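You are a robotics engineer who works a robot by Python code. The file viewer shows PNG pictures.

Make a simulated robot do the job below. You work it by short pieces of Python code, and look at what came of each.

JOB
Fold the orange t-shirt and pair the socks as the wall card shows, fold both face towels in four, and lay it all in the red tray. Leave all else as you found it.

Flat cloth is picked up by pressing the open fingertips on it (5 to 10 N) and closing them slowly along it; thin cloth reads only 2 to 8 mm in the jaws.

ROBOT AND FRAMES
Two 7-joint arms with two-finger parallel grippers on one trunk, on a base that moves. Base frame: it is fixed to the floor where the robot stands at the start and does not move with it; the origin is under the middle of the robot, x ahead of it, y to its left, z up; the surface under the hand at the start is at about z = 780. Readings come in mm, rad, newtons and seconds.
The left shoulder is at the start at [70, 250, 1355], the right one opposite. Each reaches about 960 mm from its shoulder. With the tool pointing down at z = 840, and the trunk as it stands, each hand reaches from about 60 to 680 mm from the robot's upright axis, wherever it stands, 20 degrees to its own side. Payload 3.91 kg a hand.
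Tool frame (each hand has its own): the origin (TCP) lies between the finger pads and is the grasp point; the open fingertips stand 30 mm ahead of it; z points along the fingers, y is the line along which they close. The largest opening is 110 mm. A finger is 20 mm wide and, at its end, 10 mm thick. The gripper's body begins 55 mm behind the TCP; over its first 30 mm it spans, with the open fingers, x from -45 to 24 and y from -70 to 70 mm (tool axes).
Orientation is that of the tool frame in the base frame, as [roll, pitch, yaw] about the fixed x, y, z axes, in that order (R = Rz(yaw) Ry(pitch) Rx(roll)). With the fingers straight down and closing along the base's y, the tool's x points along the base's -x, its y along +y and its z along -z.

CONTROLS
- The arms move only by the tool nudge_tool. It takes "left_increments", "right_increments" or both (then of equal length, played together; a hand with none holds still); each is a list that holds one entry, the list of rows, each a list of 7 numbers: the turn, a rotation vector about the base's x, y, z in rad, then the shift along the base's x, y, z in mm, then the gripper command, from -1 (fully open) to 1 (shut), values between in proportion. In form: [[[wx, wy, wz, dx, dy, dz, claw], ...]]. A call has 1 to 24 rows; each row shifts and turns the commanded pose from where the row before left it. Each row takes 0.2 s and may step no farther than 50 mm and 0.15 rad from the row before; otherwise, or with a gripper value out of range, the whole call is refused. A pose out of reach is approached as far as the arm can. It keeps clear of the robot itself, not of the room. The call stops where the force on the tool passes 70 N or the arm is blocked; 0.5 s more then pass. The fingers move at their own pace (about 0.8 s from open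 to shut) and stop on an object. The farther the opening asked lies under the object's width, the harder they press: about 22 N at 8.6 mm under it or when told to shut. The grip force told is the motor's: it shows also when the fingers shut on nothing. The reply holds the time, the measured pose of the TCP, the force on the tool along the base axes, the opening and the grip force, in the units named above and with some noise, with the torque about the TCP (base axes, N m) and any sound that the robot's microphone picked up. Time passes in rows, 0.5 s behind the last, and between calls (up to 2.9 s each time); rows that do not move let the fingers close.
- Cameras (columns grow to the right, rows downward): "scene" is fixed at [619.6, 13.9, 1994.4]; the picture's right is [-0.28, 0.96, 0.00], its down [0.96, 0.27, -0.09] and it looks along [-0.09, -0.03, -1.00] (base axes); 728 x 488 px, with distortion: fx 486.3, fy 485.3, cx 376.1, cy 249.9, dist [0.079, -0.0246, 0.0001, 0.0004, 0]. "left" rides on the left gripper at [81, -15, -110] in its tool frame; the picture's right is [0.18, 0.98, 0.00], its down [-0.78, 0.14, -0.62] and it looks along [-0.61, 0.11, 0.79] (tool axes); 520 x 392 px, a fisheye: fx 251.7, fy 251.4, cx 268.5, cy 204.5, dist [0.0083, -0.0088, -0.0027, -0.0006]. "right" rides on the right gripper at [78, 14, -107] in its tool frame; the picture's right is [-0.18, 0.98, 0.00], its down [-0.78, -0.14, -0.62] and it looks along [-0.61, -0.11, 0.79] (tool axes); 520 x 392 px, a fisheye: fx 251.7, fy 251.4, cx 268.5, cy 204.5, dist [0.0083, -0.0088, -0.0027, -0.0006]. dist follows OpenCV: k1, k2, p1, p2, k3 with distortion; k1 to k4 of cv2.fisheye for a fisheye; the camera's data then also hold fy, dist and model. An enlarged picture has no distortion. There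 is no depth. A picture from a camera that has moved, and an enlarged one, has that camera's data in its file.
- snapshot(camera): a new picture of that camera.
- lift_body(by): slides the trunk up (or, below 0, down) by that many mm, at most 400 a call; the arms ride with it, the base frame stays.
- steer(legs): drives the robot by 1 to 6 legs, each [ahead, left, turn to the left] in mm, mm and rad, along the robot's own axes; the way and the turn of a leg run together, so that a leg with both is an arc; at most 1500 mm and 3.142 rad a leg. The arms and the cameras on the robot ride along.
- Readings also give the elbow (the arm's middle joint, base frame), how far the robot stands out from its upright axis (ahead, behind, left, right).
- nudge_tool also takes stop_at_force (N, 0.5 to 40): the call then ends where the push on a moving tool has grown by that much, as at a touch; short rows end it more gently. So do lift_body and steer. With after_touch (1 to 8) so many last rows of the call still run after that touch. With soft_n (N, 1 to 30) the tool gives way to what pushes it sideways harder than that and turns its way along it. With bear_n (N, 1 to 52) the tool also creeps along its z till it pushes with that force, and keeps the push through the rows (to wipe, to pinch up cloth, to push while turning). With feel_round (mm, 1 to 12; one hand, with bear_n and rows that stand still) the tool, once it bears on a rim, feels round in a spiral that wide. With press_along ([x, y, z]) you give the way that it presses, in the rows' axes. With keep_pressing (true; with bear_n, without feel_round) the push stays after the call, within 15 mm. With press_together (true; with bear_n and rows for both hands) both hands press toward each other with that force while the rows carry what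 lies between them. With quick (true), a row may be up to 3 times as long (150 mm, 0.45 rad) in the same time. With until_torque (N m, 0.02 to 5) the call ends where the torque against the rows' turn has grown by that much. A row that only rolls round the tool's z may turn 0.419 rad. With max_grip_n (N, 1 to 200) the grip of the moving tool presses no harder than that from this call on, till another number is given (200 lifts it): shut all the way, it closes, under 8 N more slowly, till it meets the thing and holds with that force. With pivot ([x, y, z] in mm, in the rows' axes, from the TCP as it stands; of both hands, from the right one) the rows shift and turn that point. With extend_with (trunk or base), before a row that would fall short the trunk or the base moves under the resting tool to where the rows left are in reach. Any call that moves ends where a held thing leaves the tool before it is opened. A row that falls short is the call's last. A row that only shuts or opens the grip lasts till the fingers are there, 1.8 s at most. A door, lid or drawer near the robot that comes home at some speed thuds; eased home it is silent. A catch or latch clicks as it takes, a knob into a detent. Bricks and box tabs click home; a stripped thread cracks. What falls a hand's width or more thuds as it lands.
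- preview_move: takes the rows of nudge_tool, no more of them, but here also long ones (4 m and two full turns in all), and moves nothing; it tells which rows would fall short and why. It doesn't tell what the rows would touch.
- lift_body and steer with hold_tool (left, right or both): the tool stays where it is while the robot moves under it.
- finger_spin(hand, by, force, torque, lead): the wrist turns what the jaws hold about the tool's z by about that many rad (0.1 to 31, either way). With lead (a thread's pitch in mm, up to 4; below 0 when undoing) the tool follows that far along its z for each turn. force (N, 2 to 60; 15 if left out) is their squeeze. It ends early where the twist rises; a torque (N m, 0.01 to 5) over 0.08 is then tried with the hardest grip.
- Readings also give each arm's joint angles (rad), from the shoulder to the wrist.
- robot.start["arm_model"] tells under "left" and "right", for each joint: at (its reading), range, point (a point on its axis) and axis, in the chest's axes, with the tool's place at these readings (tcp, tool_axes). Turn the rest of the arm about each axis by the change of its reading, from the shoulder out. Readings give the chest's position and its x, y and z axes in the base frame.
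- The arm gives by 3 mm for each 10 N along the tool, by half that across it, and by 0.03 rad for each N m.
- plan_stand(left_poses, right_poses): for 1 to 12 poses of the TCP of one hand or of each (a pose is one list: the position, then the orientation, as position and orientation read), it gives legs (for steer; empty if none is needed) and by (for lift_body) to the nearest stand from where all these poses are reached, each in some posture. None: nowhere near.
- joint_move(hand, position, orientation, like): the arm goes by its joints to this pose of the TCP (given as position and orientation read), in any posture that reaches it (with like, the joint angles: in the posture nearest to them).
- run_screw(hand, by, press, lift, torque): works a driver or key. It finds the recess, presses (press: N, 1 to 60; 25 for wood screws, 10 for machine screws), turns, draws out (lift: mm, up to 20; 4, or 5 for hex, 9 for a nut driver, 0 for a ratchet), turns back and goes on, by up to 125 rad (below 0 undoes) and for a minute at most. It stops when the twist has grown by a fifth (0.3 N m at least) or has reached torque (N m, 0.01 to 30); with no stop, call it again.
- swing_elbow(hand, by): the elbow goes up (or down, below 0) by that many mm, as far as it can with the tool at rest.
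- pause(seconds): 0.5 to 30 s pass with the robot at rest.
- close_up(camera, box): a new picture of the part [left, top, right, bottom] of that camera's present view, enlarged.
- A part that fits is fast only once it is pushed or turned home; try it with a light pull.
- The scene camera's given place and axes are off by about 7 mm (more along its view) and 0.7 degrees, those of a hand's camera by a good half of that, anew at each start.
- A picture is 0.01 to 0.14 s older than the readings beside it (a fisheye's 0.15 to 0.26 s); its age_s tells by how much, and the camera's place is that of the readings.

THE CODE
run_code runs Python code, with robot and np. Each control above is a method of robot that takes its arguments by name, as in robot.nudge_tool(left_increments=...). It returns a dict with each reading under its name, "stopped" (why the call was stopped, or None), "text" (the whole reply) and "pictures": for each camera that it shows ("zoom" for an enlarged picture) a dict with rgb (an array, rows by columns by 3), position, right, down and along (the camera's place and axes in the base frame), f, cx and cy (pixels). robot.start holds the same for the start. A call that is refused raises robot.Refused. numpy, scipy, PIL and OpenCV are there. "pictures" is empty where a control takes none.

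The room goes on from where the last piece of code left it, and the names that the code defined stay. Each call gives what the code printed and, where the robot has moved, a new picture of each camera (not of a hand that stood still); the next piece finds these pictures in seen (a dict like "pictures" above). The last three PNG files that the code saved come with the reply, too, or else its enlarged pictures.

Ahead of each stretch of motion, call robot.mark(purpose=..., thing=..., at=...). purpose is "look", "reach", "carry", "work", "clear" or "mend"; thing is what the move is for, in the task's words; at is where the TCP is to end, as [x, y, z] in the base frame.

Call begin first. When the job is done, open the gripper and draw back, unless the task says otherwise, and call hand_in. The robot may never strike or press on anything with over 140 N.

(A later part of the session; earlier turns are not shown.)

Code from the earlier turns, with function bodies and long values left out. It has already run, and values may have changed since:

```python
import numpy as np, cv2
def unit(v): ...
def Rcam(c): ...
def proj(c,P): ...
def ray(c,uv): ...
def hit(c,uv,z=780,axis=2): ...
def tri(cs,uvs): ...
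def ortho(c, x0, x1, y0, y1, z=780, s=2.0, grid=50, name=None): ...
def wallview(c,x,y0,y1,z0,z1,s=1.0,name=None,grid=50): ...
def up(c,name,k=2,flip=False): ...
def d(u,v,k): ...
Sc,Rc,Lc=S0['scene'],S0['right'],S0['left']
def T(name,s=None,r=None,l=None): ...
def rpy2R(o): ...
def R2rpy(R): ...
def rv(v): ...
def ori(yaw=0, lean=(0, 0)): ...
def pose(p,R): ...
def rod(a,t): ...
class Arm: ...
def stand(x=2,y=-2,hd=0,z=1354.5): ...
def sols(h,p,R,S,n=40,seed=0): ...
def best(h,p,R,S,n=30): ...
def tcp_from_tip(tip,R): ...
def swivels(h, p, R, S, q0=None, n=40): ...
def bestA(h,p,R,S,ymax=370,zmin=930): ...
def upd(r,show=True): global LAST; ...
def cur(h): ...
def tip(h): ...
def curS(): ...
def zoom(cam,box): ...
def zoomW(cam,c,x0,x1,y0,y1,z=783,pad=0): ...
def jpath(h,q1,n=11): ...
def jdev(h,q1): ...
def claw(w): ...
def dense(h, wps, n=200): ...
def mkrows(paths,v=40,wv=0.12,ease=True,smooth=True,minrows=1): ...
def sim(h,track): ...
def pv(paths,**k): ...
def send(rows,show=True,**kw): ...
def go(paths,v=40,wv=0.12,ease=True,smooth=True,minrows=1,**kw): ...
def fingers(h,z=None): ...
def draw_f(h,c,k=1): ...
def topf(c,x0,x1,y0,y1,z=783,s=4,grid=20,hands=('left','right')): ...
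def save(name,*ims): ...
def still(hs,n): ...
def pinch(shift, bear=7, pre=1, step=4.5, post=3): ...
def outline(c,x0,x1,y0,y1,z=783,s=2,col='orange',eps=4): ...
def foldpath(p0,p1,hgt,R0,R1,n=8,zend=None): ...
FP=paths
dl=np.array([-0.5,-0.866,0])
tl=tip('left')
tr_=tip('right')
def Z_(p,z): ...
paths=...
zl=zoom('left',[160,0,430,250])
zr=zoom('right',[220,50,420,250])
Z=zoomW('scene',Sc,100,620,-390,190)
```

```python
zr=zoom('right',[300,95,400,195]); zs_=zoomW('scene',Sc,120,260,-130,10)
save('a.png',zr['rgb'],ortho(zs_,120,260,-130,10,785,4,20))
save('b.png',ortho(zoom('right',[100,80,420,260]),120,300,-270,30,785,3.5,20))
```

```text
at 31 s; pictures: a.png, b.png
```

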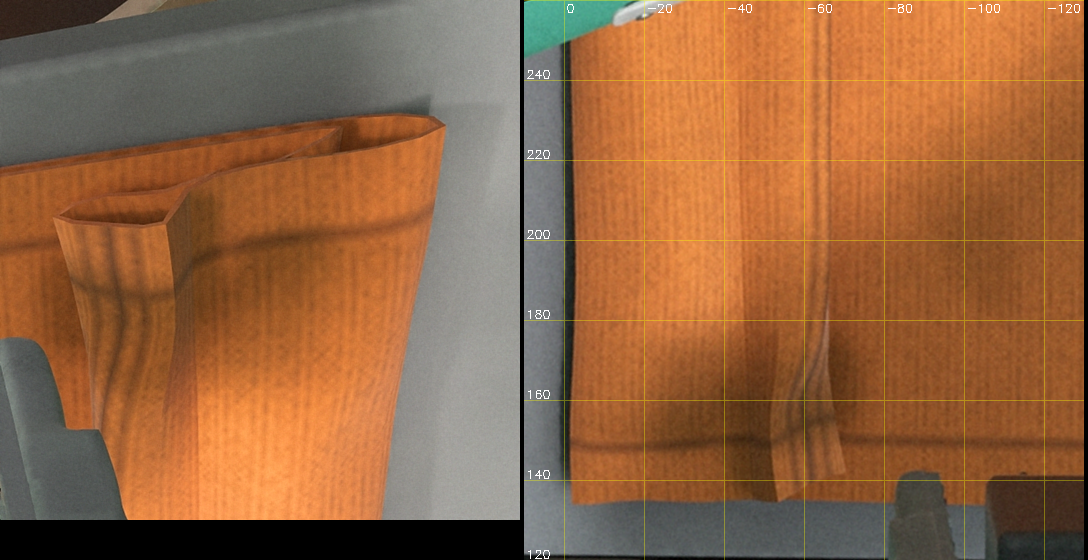

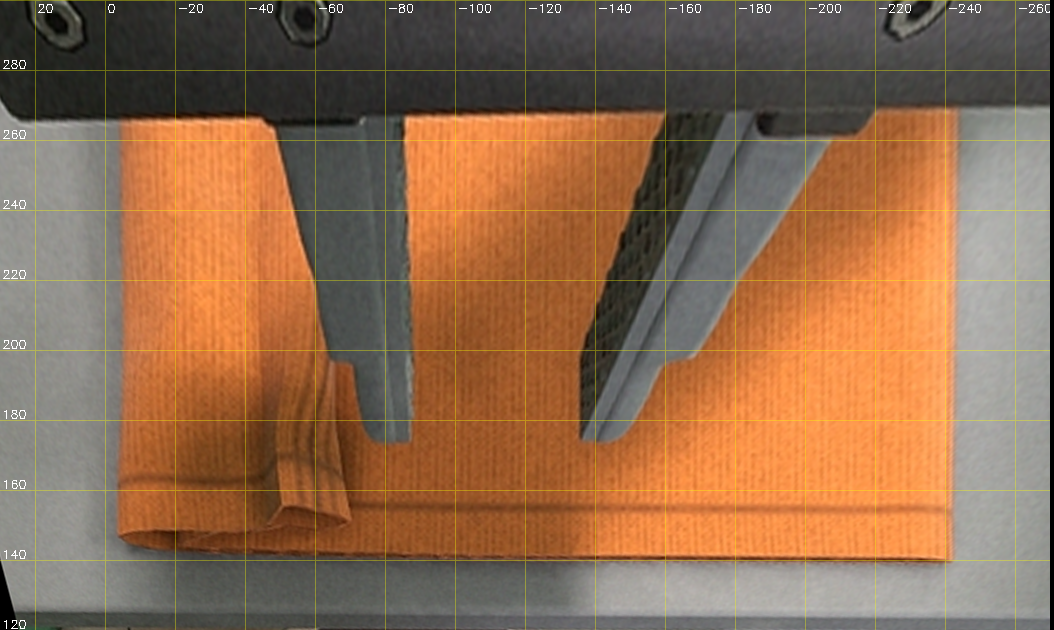

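```python
paths={'right':[([215,-260,862],ori(-8),36),([350,-330,862],ori(-20),36),([468,-326,830],ori(-30),36)],
       'left':[([400,-115,850],ori(-15),34),([275,-135,850],ori(-5),32),([166,-230,830],ori(0),32)]}
robot.mark(purpose='reach',thing='orange t-shirt (right sleeve and right hem corner)',at=[468,-326,860])
if pv(paths):
    r=go(paths)
    zl=zoom('left',[170,60,370,260]); zr=zoom('right',[170,30,370,230])
    save('b.png',topf(zl,100,240,-300,-160,781),topf(zr,370,510,-390,-250,779))
```

```text
rows 13
  sim right elb end [ 367. -565. 1315.] ymax -378.0 zmin 1144.0 margin 0.13 err 0.0 q [ 1.49  0.68 -2.34  1.78  1.27 -0.79  1.77]
  sim left elb end [112. 126. 962.] ymax 217.0 zmin 962.0 margin 0.11 err 0.3 q [ 0.15 -0.08 -1.39  1.76  0.14 -1.86  1.43]
  preview: every row is in reach
t 34.5 stopped None
  left p [ 166.2 -230.3  859.4] tip [ 166.3 -230.3  829.4] o [ 3.14  0.   -3.14] F [-0.2, 0.0, 0.3] w 33.5 g 0.1 
     elb [107.3, 127.0, 960.9] q [ 0.13 -0.08 -1.39  1.77  0.12 -1.86  1.43]
  right p [ 467.7 -326.1  858.8] tip [ 467.9 -326.   828.8] o [3.14 0.   2.62] F [0.0, 0.1, 0.1] w 36.7 g 0.1 
     elb [323.8, -599.0, 1258.1] q [ 1.26  0.81 -2.01  1.79  1.15 -0.99  1.68]
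  base [-19.4, -72.1, 0.001] chest [-15.9, -75.3, 1354.4]
   ["left joints allow a turn about the tool's z of: [5.061, -0.873]", "right joints allow a turn about the tool's z of: [1.396, -4.887]", 'stops so far: 1']
at 35 s; pictures: scene, right, left, b.png
```

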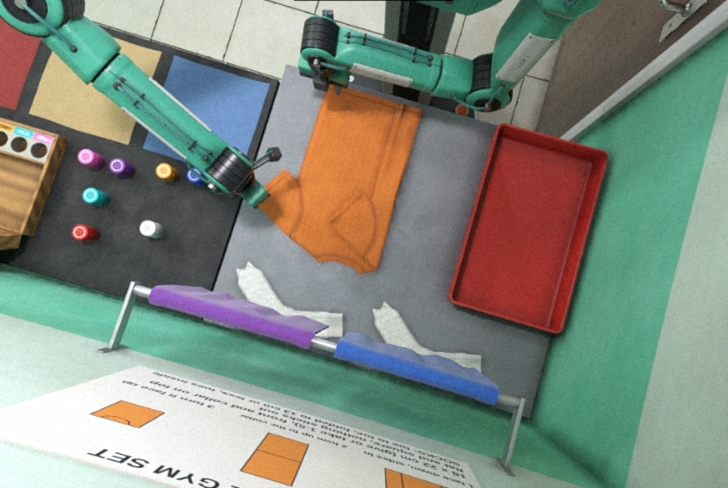

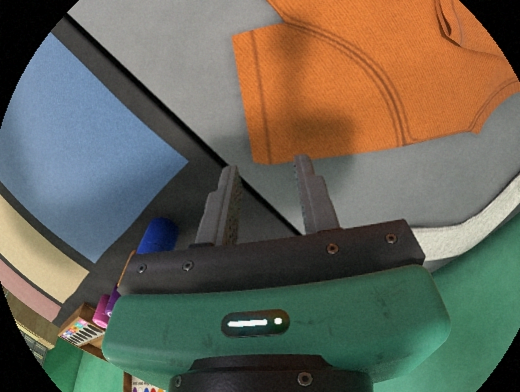

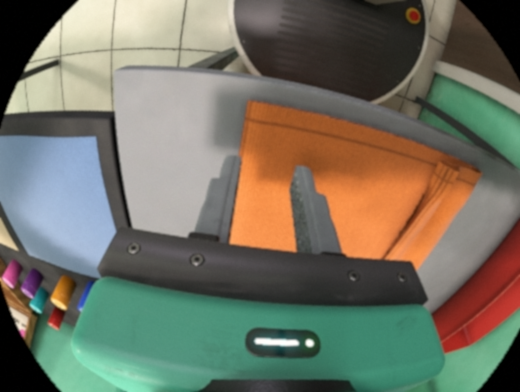

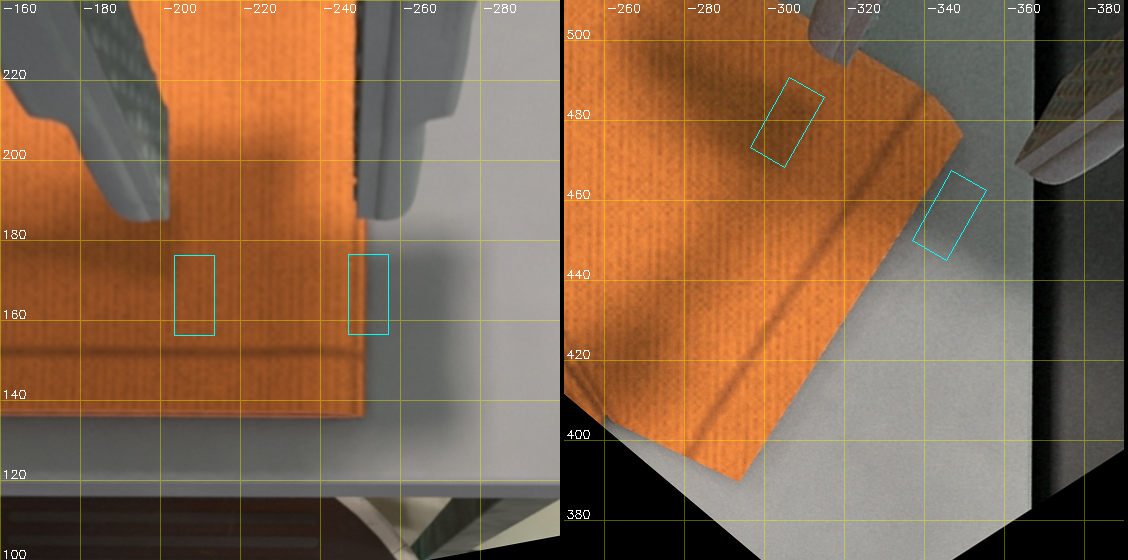

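```python
S5=dict(seen); S5z=zoomW('scene',Sc,100,620,-390,190)
robot.mark(purpose='reach',thing='orange t-shirt (right sleeve and right hem corner)',at=[475,-320,811])
r=go({'left':[([164,-228.3,788],ori(0),32)],'right':[([475,-319.7,788],ori(-32),36)]},v=18,show=False)
robot.mark(purpose='work',thing='orange t-shirt (pinch right sleeve and right hem corner)',at=[482,-308,811])
r=pinch({'left':[0,13],'right':15*np.array([0.54,0.84])},pre=7)
zl=zoom('left',[190,90,350,250]); zr=zoom('right',[190,90,350,250]); save('b.png',zl['rgb'],zr['rgb'])
Z=zoomW('scene',Sc,100,620,-390,190); ortho(Z,100,620,-390,190,z=783,s=1.6,name='top.png'); _=outline(Z,100,620,-390,190)
```

```text
t 40.1 stopped None
  left p [ 164.3 -216.8  812.4] tip [ 164.3 -216.8  782.4] o [-3.14  0.    3.14] F [-0.5, -1.6, 6.0] w 4.1 g 21.9 
     elb [99.2, 147.9, 959.0] q [ 0.11 -0.02 -1.39  1.7   0.11 -1.74  1.4 ]
  right p [ 483.1 -307.6  814. ] tip [ 483.1 -307.6  784. ] o [-3.14  0.    2.58] F [-1.3, -1.6, 7.1] w 5.3 g 6.1 
     elb [342.0, -567.0, 1228.9] q [ 1.19  0.7  -2.    1.64  1.15 -0.95  1.7 ]
  base [-19.4, -72.1, 0.001] chest [-17.2, -75.0, 1355.1]
   ['left_mean force: [0.02, -1.42, 7.05]', 'right_mean force: [-1.25, -1.35, 6.42]', "left joints allow a turn about the tool's z of: [4.712, -1.396]", "right joints allow a turn about the tool's z of: [1.396, -4.887]", 'stops so far: 1']
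(582,-42) (573,-32) (562,-8) (553,-6) (135,-6) (132,-9) (134,-74) (131,-181) (152,-182) (152,-215) (162,-210) (174,-212) (174,-218) (168,-225) (156,-224) (151,-228) (168,-229) (172,-232) (172,-234) (264,-252) (390,-263) (393,-268) (388,-278) (400,-294) (401,-302) (412,-314) (452,-319) (469,-290) (480,-280) (503,-296) (509,-296) (534,-252) (570,-166) (582,-152) (571,-132) (566,-100) (570,-70)
  rect [ 357. -161.] [315. 451.] 89.8 fill 0.78
at 40 s; pictures: scene, right, left, b.png, top.png
```

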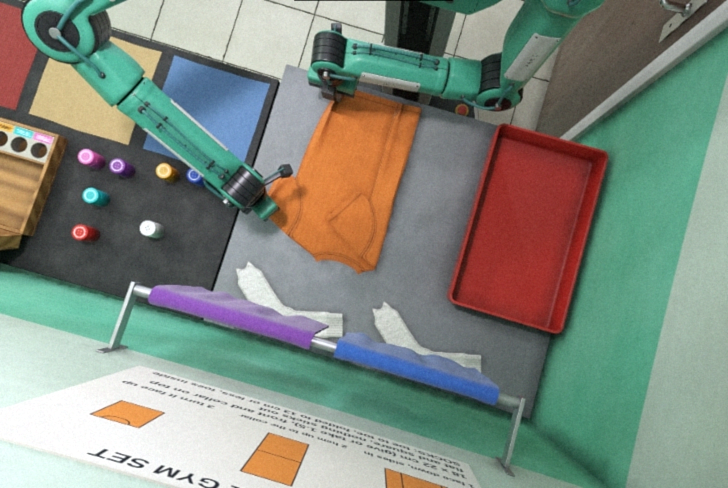

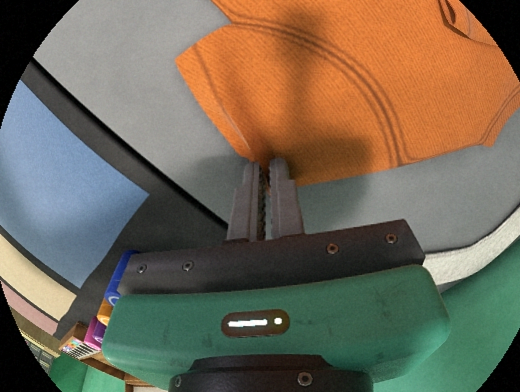

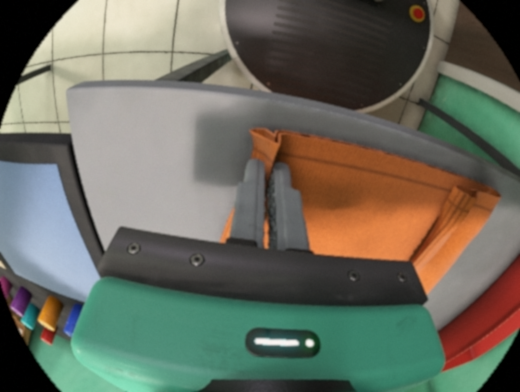

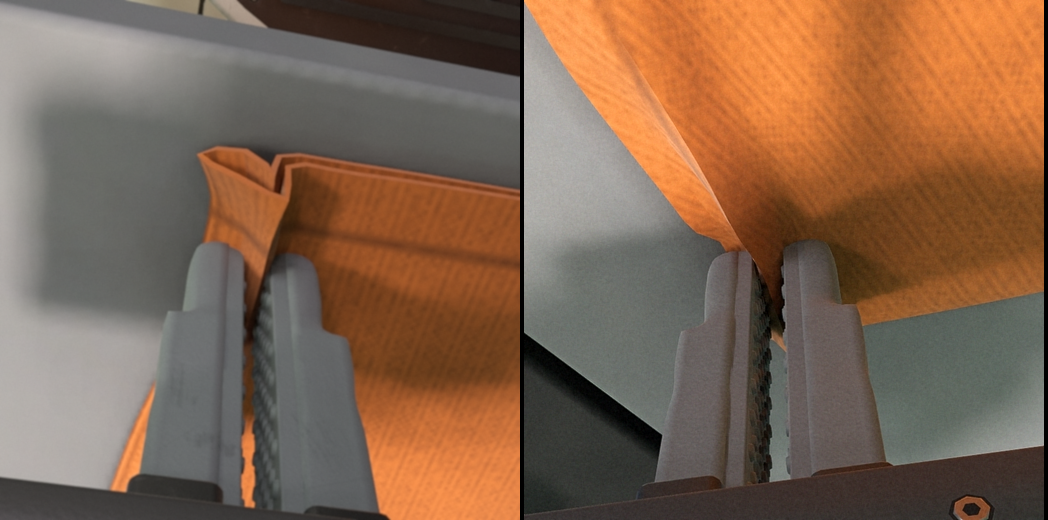

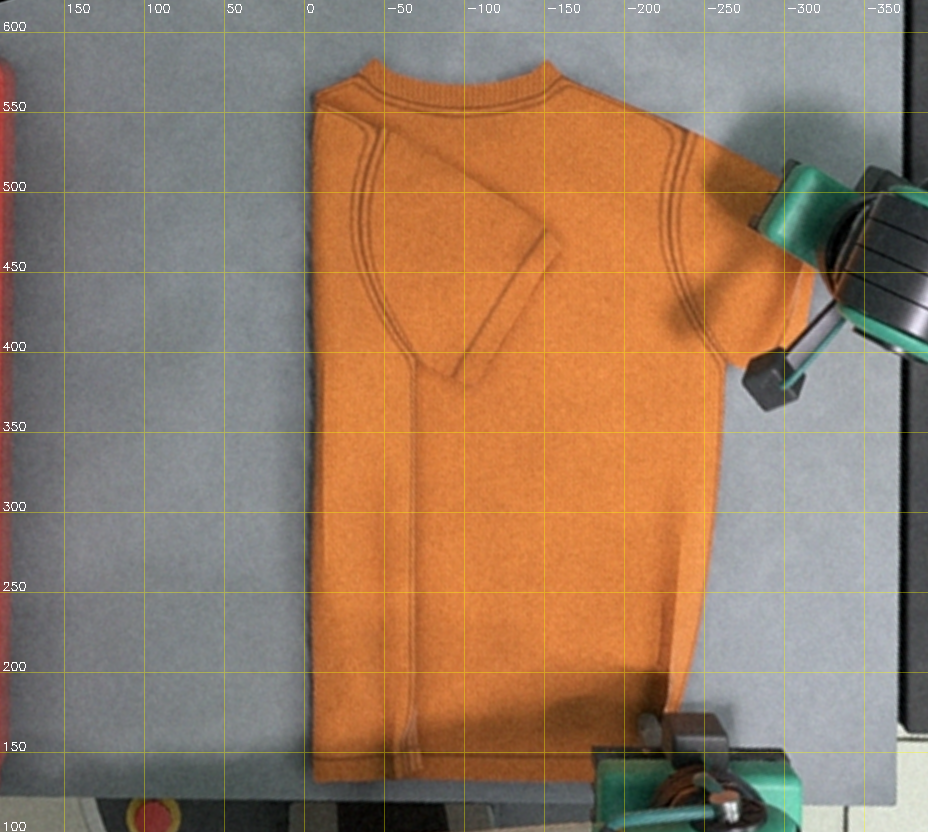

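```python
paths={'right':foldpath(tip('right'),[482,-73.5,802],100,cur('right')[1],ori(32,(-14,26))),'left':foldpath(tip('left'),[164,-164.5,797],23,cur('left')[1],ori(0,(0,35)))}
robot.mark(purpose='work',thing='orange t-shirt (fold right side in)',at=[475,-60,828])
if pv(paths,v=22,wv=0.09):
    r=go(paths,v=22,wv=0.09)
    zl=zoom('left',[190,90,350,250]); zr=zoom('right',[130,0,400,250]); save('b.png',zl['rgb'],zr['rgb'])
    Z=zoomW('scene',Sc,100,620,-390,190); ortho(Z,100,620,-390,190,z=783,s=1.6,name='top.png')
```

```text
rows 16
  sim right elb end [ 421. -272. 1219.] ymax -272.0 zmin 1219.0 margin 0.31 err 0.3 q [ 1.25 -0.09 -2.21  1.33  1.12 -1.4   1.14]
  sim left elb end [ 62. 318. 982.] ymax 318.0 zmin 958.0 margin 0.27 err 0.1 q [ 0.02  0.41 -1.27  2.    0.32 -1.03  1.25]
  preview: every row is in reach
t 44.5 stopped None
  left p [ 163.7 -146.   818.5] tip [ 163.6 -163.2  794. ] o [-2.53 -0.    3.14] F [0.0, 0.2, 0.5] w 4.1 g 22.0 
     elb [61.1, 319.0, 979.9] q [ 0.01  0.41 -1.28  2.    0.31 -1.02  1.25]
  right p [475.3 -59.4 825.7] tip [482.3 -72.6 799.7] o [-2.62 -0.03 -2.6 ] F [0.4, 0.8, -0.2] w 4.9 g 5.8 
     elb [422.8, -272.0, 1215.9] q [ 1.24 -0.09 -2.2   1.34  1.11 -1.42  1.15]
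  base [-19.4, -72.1, 0.001] chest [-15.9, -72.2, 1354.2]
   ["left joints allow a turn about the tool's z of: [5.934, -2.443]", "right joints allow a turn about the tool's z of: [2.793, -4.189]", 'stops so far: 1']
at 45 s; pictures: scene, right, left, b.png, top.png
```

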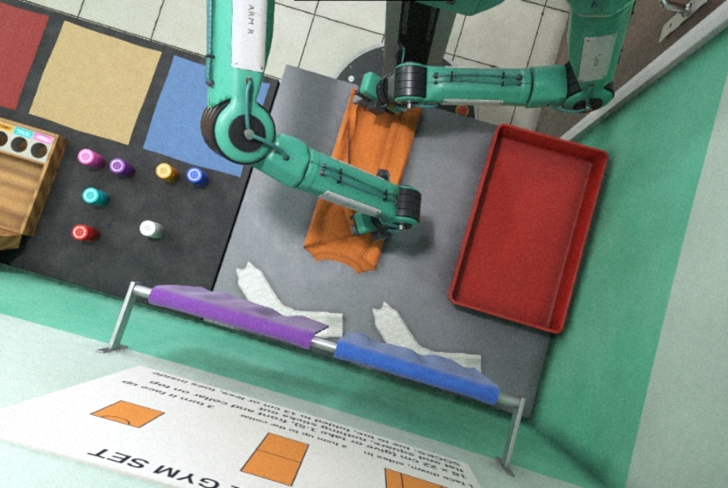

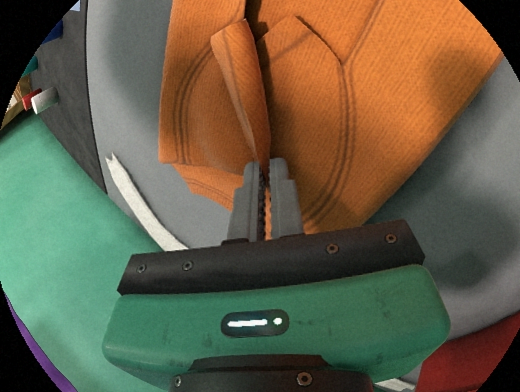

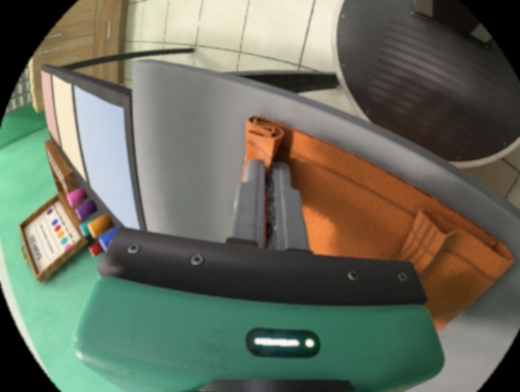

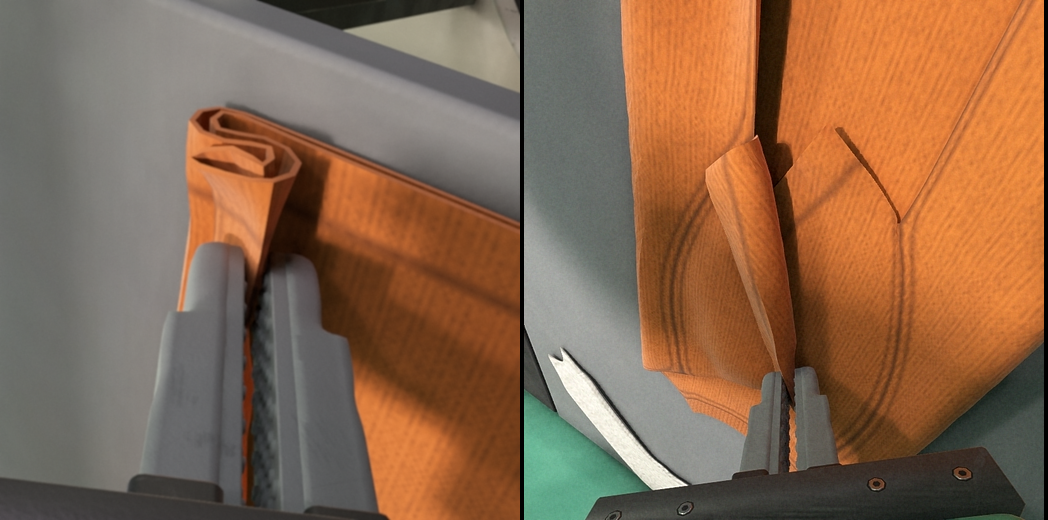

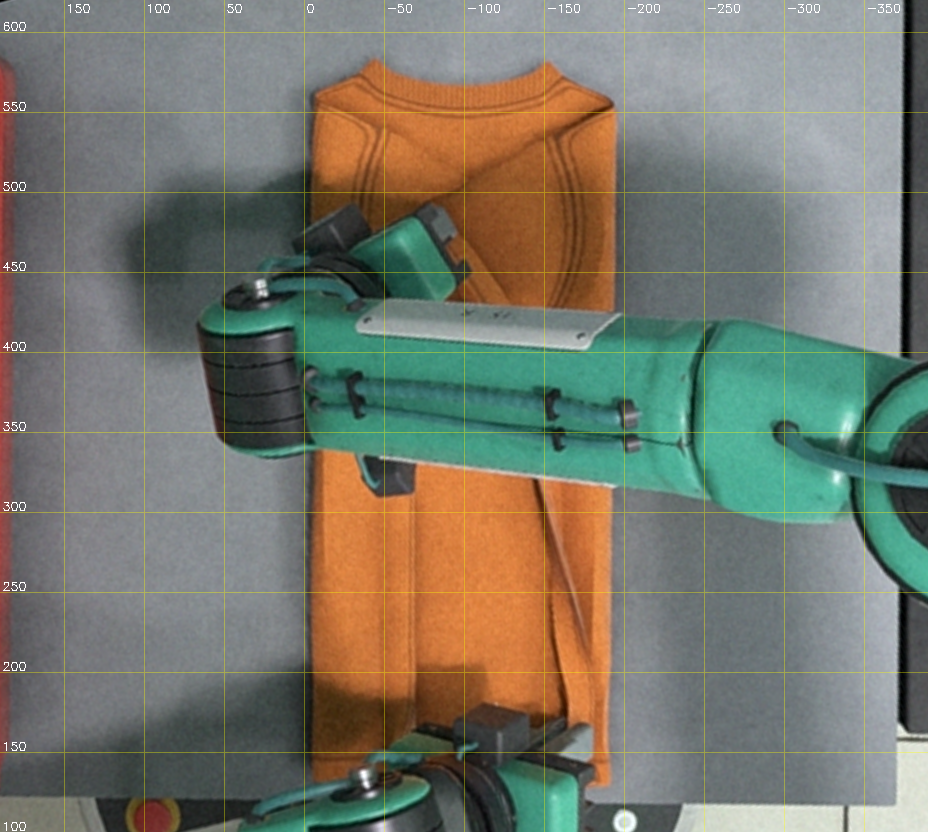

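```python
robot.mark(purpose='work',thing='orange t-shirt (fold right side in)',at=[475,-48,828])
r=go({'left':[([164,-150,798],None,None)],'right':[([482,-61.5,802],None,None)]},v=7)
zl=zoom('left',[190,90,350,250]); save('b.png',zl['rgb'])
Z=zoomW('scene',Sc,100,620,-290,90); ortho(Z,100,620,-290,90,z=787,s=1.8,grid=20,name='top.png')
```

```text
t 45.4 stopped None
  left p [ 164.2 -132.2  822.6] tip [ 164.1 -149.4  798.1] o [-2.53 -0.    3.14] F [-0.1, -0.1, -0.1] w 3.9 g 22.2 
     elb [60.0, 332.0, 985.0] q [ 0.01  0.45 -1.27  2.03  0.32 -1.02  1.25]
  right p [475.5 -48.1 827.9] tip [482.5 -61.3 801.9] o [-2.62 -0.03 -2.6 ] F [0.6, 0.7, -0.2] w 4.9 g 5.3 
     elb [421.1, -263.9, 1213.9] q [ 1.24 -0.11 -2.19  1.32  1.12 -1.43  1.14]
  base [-19.4, -72.1, 0.001] chest [-15.9, -71.7, 1354.2]
   ["left joints allow a turn about the tool's z of: [5.934, -2.618]", "right joints allow a turn about the tool's z of: [2.618, -4.189]", 'stops so far: 1']
at 46 s; pictures: scene, right, left, b.png, top.png
```

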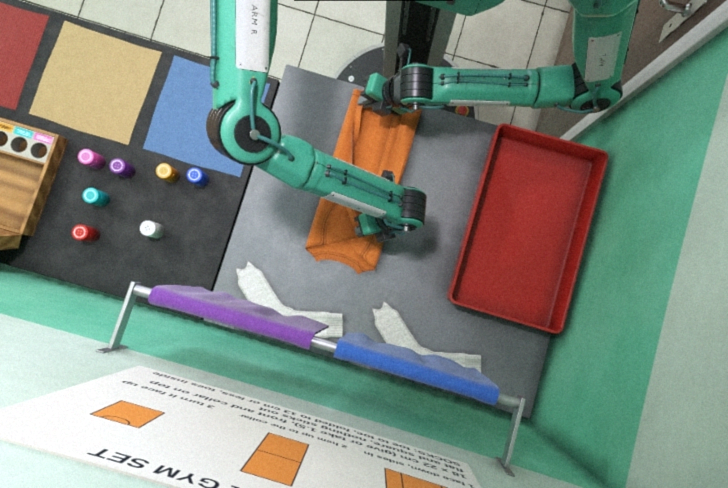

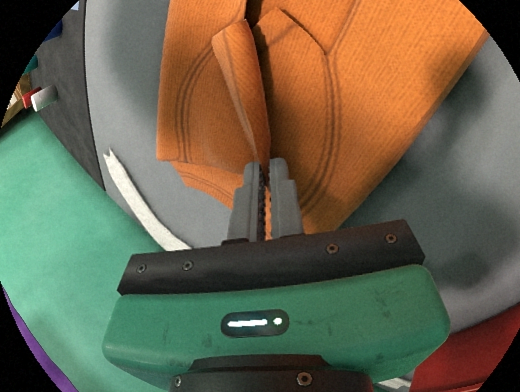

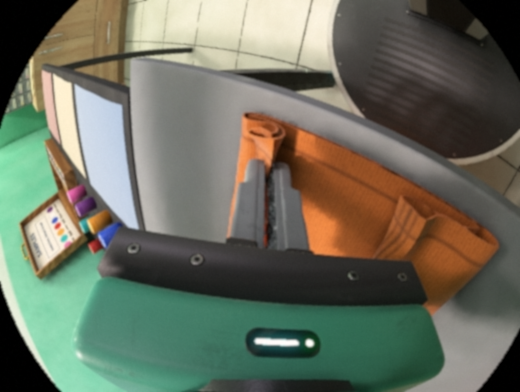

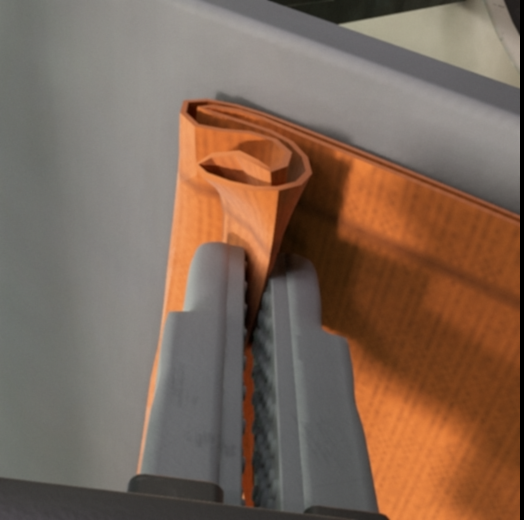

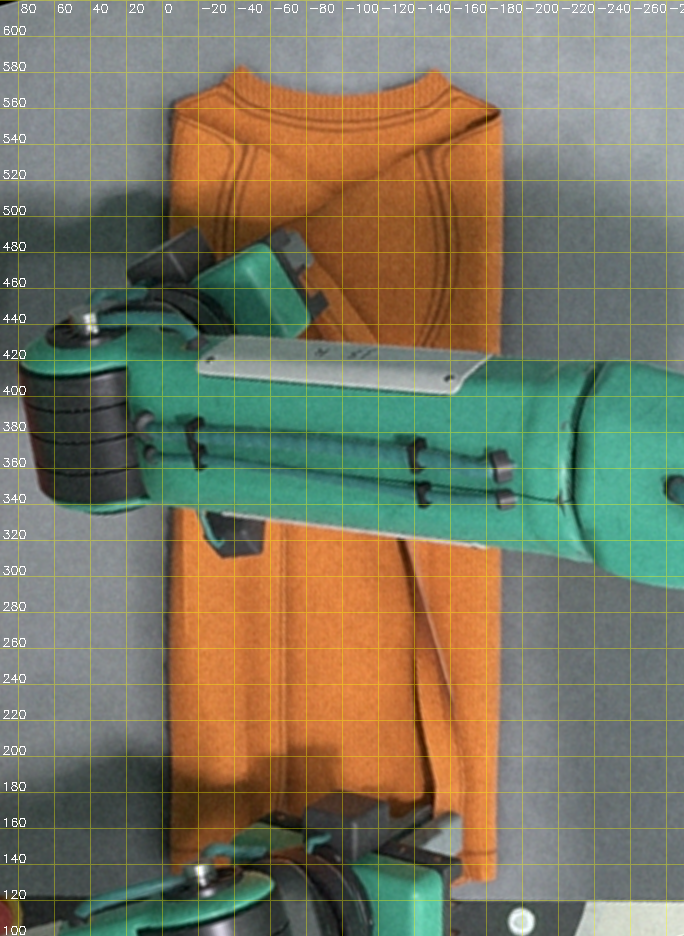

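```python
robot.mark(purpose='clear',thing='orange t-shirt (let go of right side)',at=[445,0,868])
dr=np.array([-0.53,0.85,0]); tl=tip('left'); tr_=tip('right')
paths={'right':[(Z_(tr_+dr*8,804),ori(32,(-10,18)),16),(Z_(tr_+dr*30,799),ori(32,(-4,7)),22),(Z_(tr_+dr*58,797),ori(32),24),(Z_(tr_+dr*70,842),ori(38),34)],
       'left':[(Z_(tl+[0,8,0],799),ori(0,(0,24)),16),(Z_(tl+[0,30,0],793),ori(0,(0,9)),22),(Z_(tl+[0,56,0],791),ori(0),22),(Z_(tl+[0,72,0],840),ori(-8),34)]}
if pv(paths,v=22,wv=0.11): r=go(paths,v=22,wv=0.11)
zl=zoom('left',[140,50,400,250]); zr=zoom('right',[100,0,370,250])
save('b.png',zl['rgb'],zr['rgb'])
Z=zoomW('scene',Sc,100,620,-290,90); ortho(Z,100,620,-290,90,z=787,s=1.8,grid=20,name='top.png')
```

```text
rows 9
  sim right elb end [ 428. -334. 1226.] ymax -262.0 zmin 1198.0 margin 0.29 err 0.3 q [ 1.26  0.08 -1.99  1.52  1.26 -1.13  0.91]
  sim left elb end [106. 277. 970.] ymax 333.0 zmin 965.0 margin 0.14 err 0.0 q [ 0.13  0.3  -1.35  2.14  0.2  -1.87  1.28]
  preview: every row is in reach
t 48.3 stopped None
  left p [164.7 -77.8 869.8] tip [164.6 -77.9 839.8] o [-3.14 -0.    3.01] F [-0.2, 0.0, -0.3] w 35.0 g 0.0 
     elb [104.0, 277.1, 970.0] q [ 0.13  0.3  -1.35  2.14  0.2  -1.87  1.28]
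  right p [445.2  -1.7 872.1] tip [445.2  -1.6 842.1] o [ 3.14  0.   -2.48] F [-0.1, 0.0, 0.1] w 32.6 g 0.1 
     elb [430.9, -334.2, 1229.0] q [ 1.27  0.07 -2.    1.53  1.26 -1.12  0.93]
  base [-19.4, -72.1, 0.001] chest [-15.7, -72.4, 1354.3]
   ["left joints allow a turn about the tool's z of: [5.585, -2.618]", "right joints allow a turn about the tool's z of: [2.793, -3.84]", 'stops so far: 1']
at 48 s; pictures: scene, right, left, b.png, top.png
```

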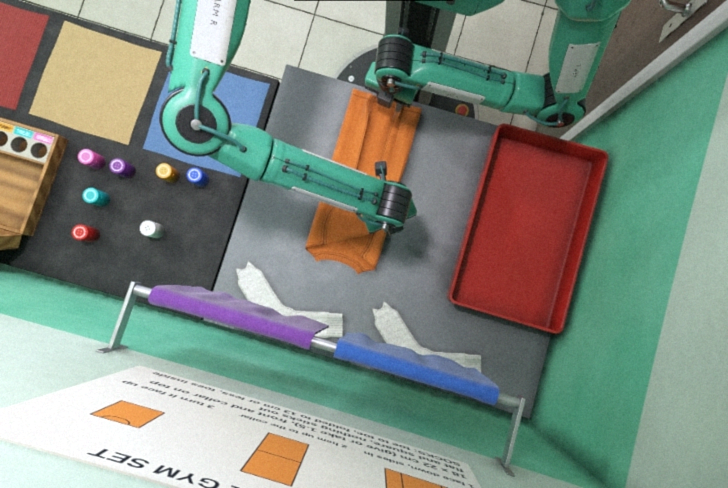

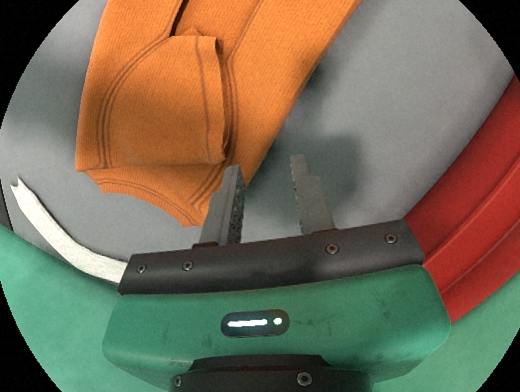

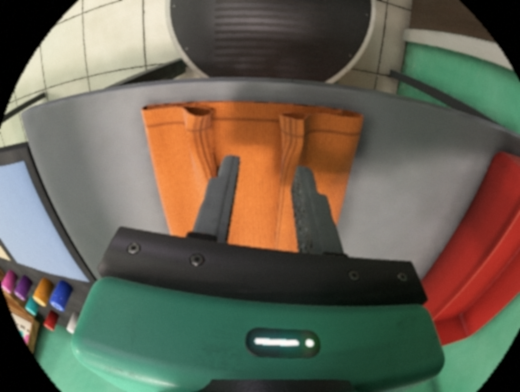

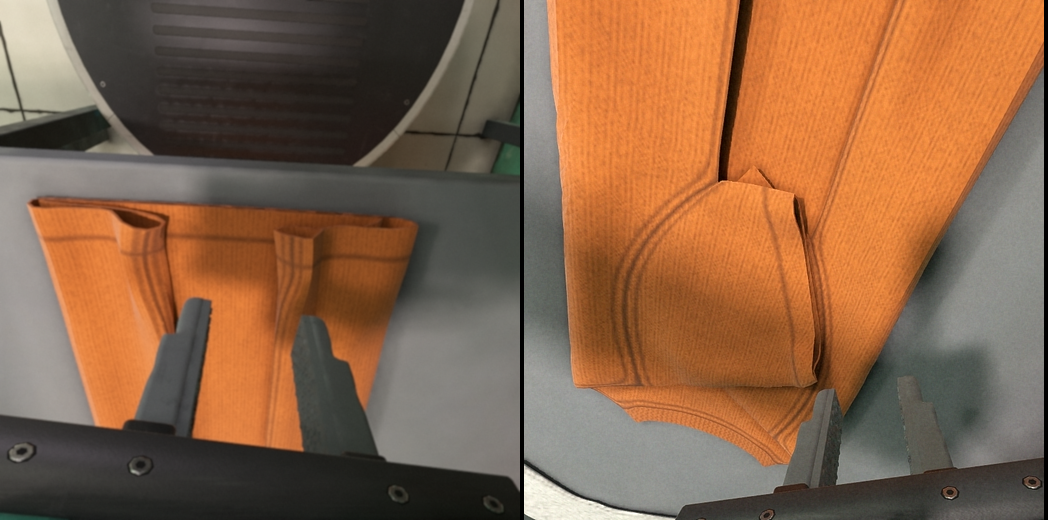

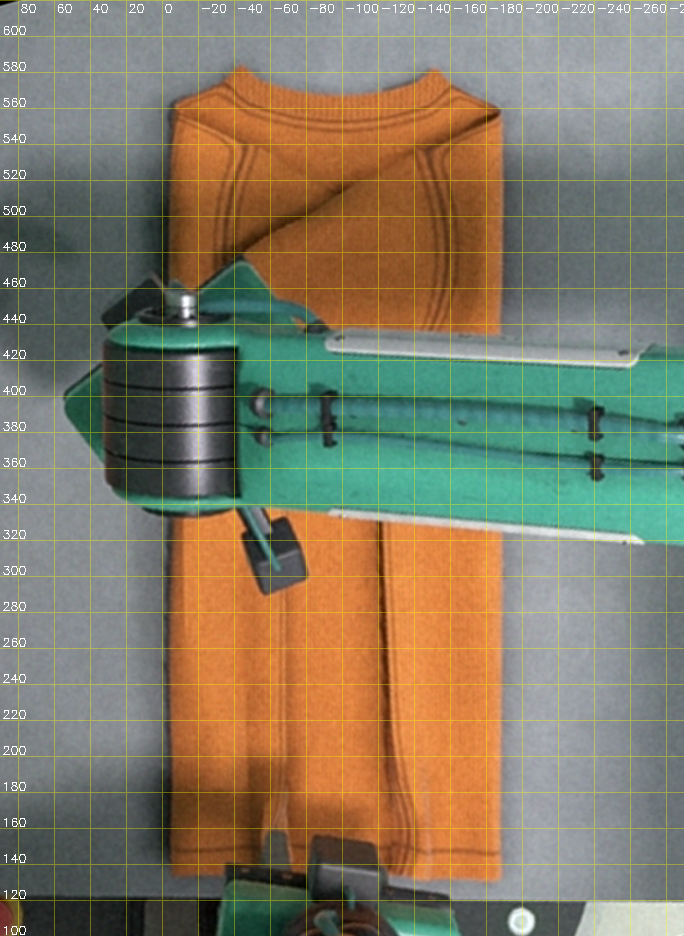

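```python
paths={'left':[([163,-40,848],ori(-50),36),([157,-22,830],ori(-90),36)],
       'right':[([330,-150,860],ori(65),36),([162,-163,830],ori(90),36)]}
robot.mark(purpose='reach',thing='orange t-shirt (hem corners)',at=[157,-22,860])
if pv(paths):
    r=go(paths)
    zl=zoom('left',[170,60,370,260]); zr=zoom('right',[170,60,370,260])
    save('b.png',topf(zl,100,240,-90,50,783),topf(zr,100,240,-230,-90,783))
    Z=zoomW('scene',Sc,100,620,-290,90); ortho(Z,100,620,-290,90,z=787,s=1.8,grid=20,name='top.png')
```

```text
rows 13
  sim left elb end [ 228.  341. 1035.] ymax 341.0 zmin 970.0 margin 0.14 err 0.2 q [ 0.52  0.47 -1.75  2.22  0.43 -1.66  0.22]
  sim right elb end [ 403. -408. 1188.] ymax -333.0 zmin 1188.0 margin 0.15 err 0.0 q [ 1.17  0.25 -2.42  2.27  0.6  -1.23  0.81]
  preview: every row is in reach
t 52.0 stopped None
  left p [156.2 -22.5 860.5] tip [156.3 -22.6 830.5] o [3.14 0.   1.57] F [-0.1, 0.1, 0.1] w 35.0 g 0.1 
     elb [229.0, 340.0, 1035.0] q [ 0.52  0.47 -1.76  2.23  0.42 -1.66  0.22]
  right p [ 162.2 -163.   860. ] tip [ 162.2 -162.9  830. ] o [ 3.14  0.   -1.57] F [0.1, -0.1, 0.1] w 35.5 g 0.0 
     elb [358.9, -463.9, 1140.1] q [ 1.    0.4  -2.24  2.28  0.57 -1.37  0.62]
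  base [-19.4, -72.1, 0.001] chest [-16.1, -73.2, 1353.7]
   ["left joints allow a turn about the tool's z of: [4.014, -4.189]", "right joints allow a turn about the tool's z of: [4.363, -4.014]", 'stops so far: 1']
at 52 s; pictures: scene, right, left, b.png, top.png
```

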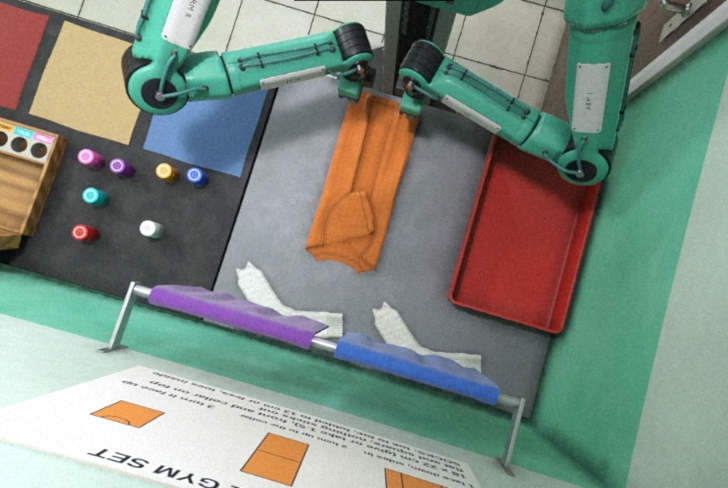

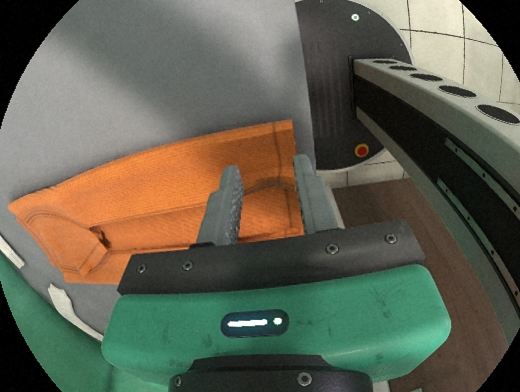

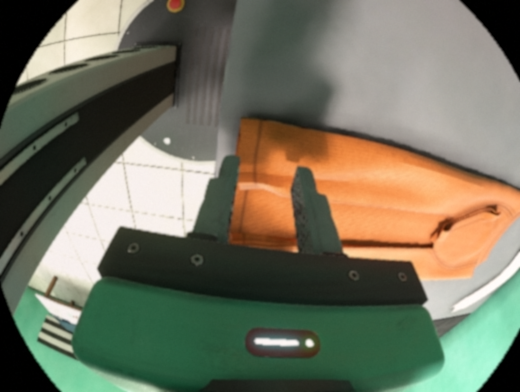

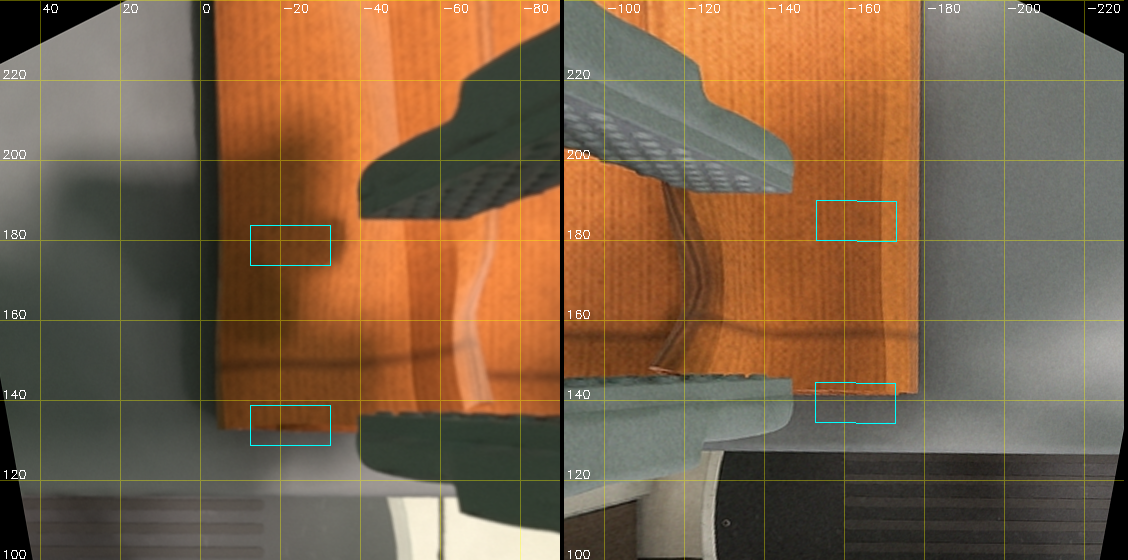

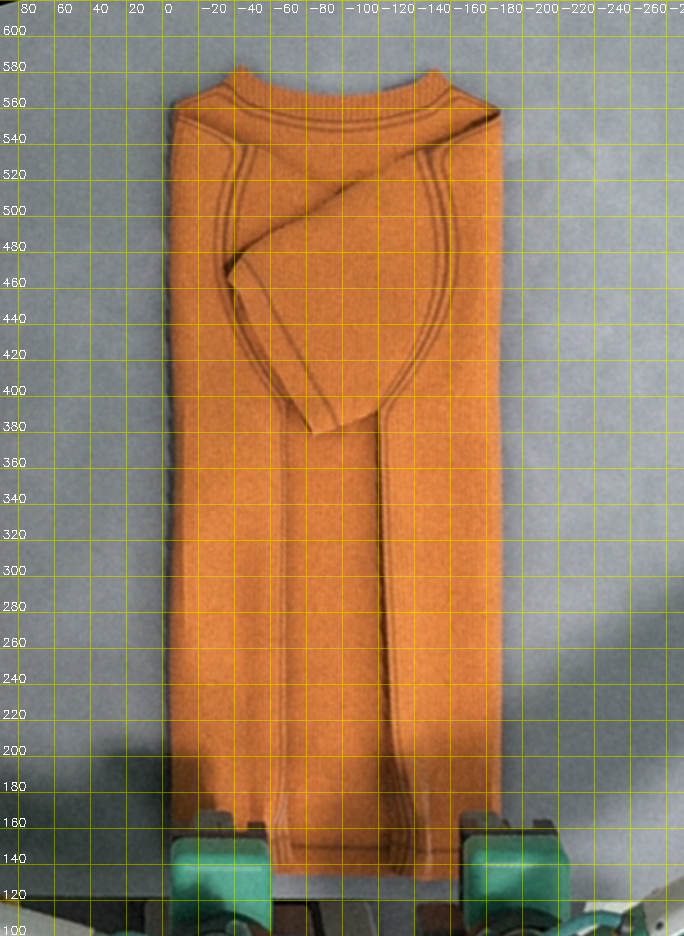

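```python
robot.mark(purpose='reach',thing='orange t-shirt (hem corners)',at=[157,-25,814])
r=go({'left':[([157,-25,792],ori(-90),36)],'right':[([163,-158,793],ori(90),36)]},v=18,show=False)
robot.mark(purpose='work',thing='orange t-shirt (pinch hem corners)',at=[171,-25,814])
r=pinch({'left':[14,0],'right':[14,0]},pre=7,bear=8)
zl=zoom('left',[190,90,350,250]); zr=zoom('right',[190,90,350,250]); save('b.png',zl['rgb'],zr['rgb'])
Z=zoomW('scene',Sc,100,620,-290,90); ortho(Z,100,620,-290,90,z=787,s=1.8,grid=20,name='top.png')
```

```text
t 57.2 stopped None
  left p [171.4 -25.6 814.4] tip [171.2 -25.7 784.4] o [-3.14  0.    1.57] F [-2.0, -0.6, 6.8] w 3.7 g 21.9 
     elb [224.8, 340.1, 1033.9] q [ 0.51  0.47 -1.76  2.09  0.42 -1.54  0.16]
  right p [ 175.6 -158.2  815.3] tip [ 175.6 -158.1  785.3] o [-3.14  0.   -1.56] F [-2.4, 0.6, 8.0] w 8.3 g 6.5 
     elb [343.9, -465.8, 1124.0] q [ 0.94  0.4  -2.22  2.14  0.54 -1.29  0.53]
  base [-19.4, -72.1, 0.001] chest [-17.2, -73.0, 1355.4]
   ['left_mean force: [-2.41, -0.05, 8.36]', 'right_mean force: [-2.32, 0.44, 8.01]', "left joints allow a turn about the tool's z of: [4.014, -4.189]", "right joints allow a turn about the tool's z of: [2.618, -3.84]", 'stops so far: 1']
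at 57 s; pictures: scene, right, left, b.png, top.png
```

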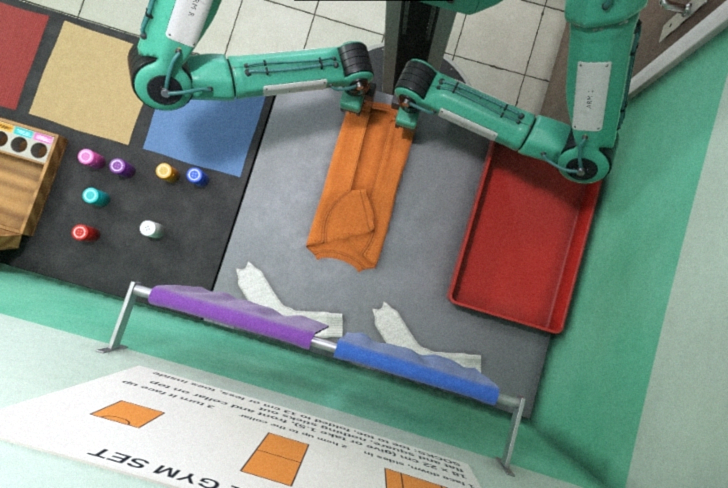

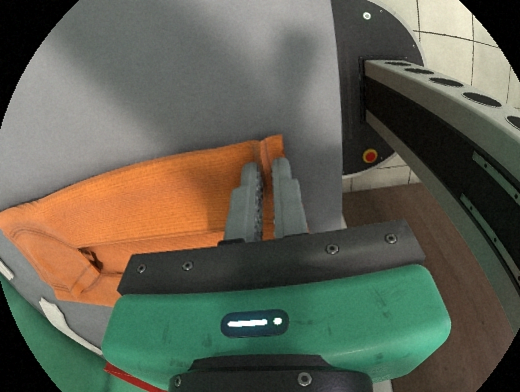

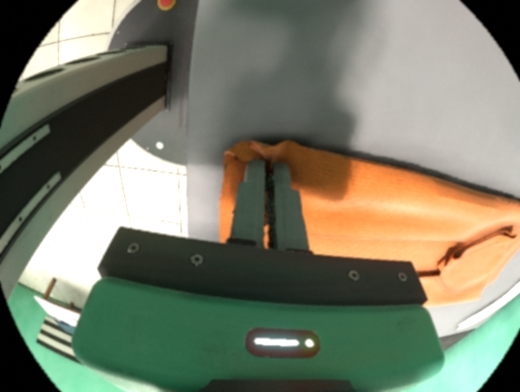

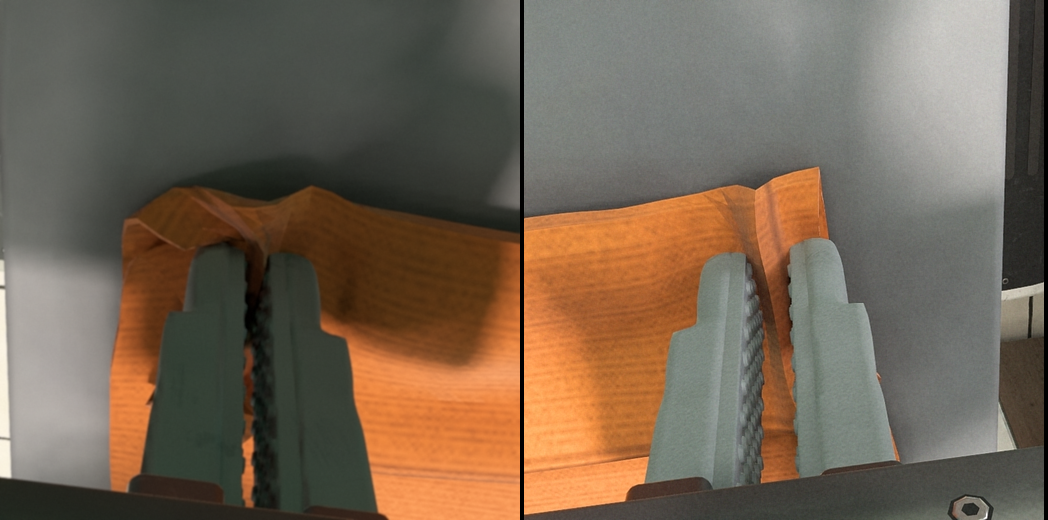

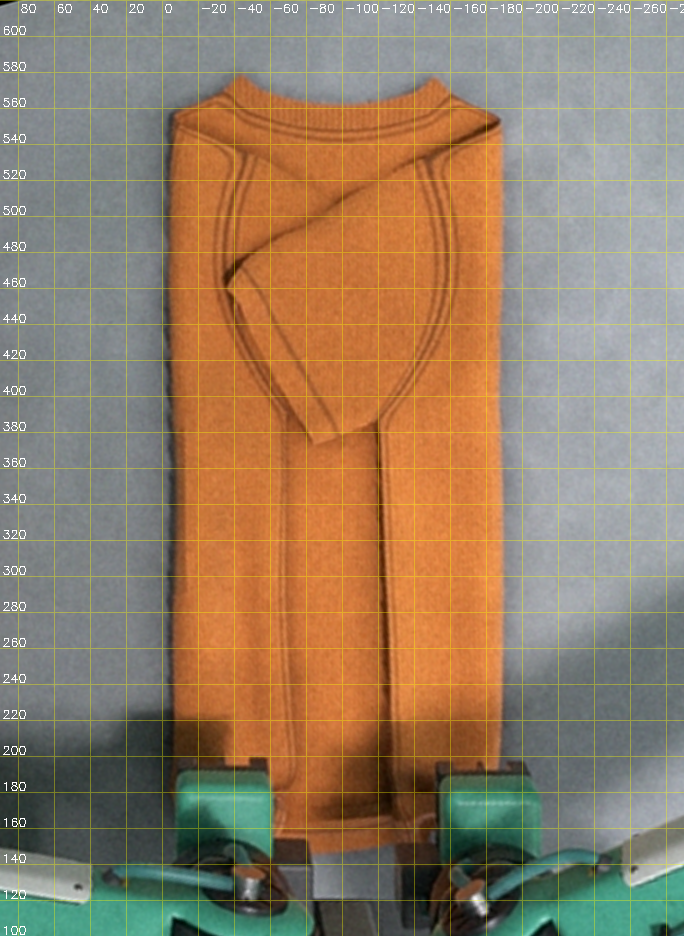

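```python
zl=zoom('left',[210,120,310,220]); 
def bright(im,g=0.6): return (255*(im/255.)**g).astype(np.uint8)
zr=zoom('right',[200,150,340,290])
zs_=zoomW('scene',Sc,110,250,-190,10)
save('a.png',bright(zl['rgb']),bright(zr['rgb'])); save('b.png',bright(zs_['rgb'][::-1,::-1]))
```

```text
at 57 s; pictures: a.png, b.png
```

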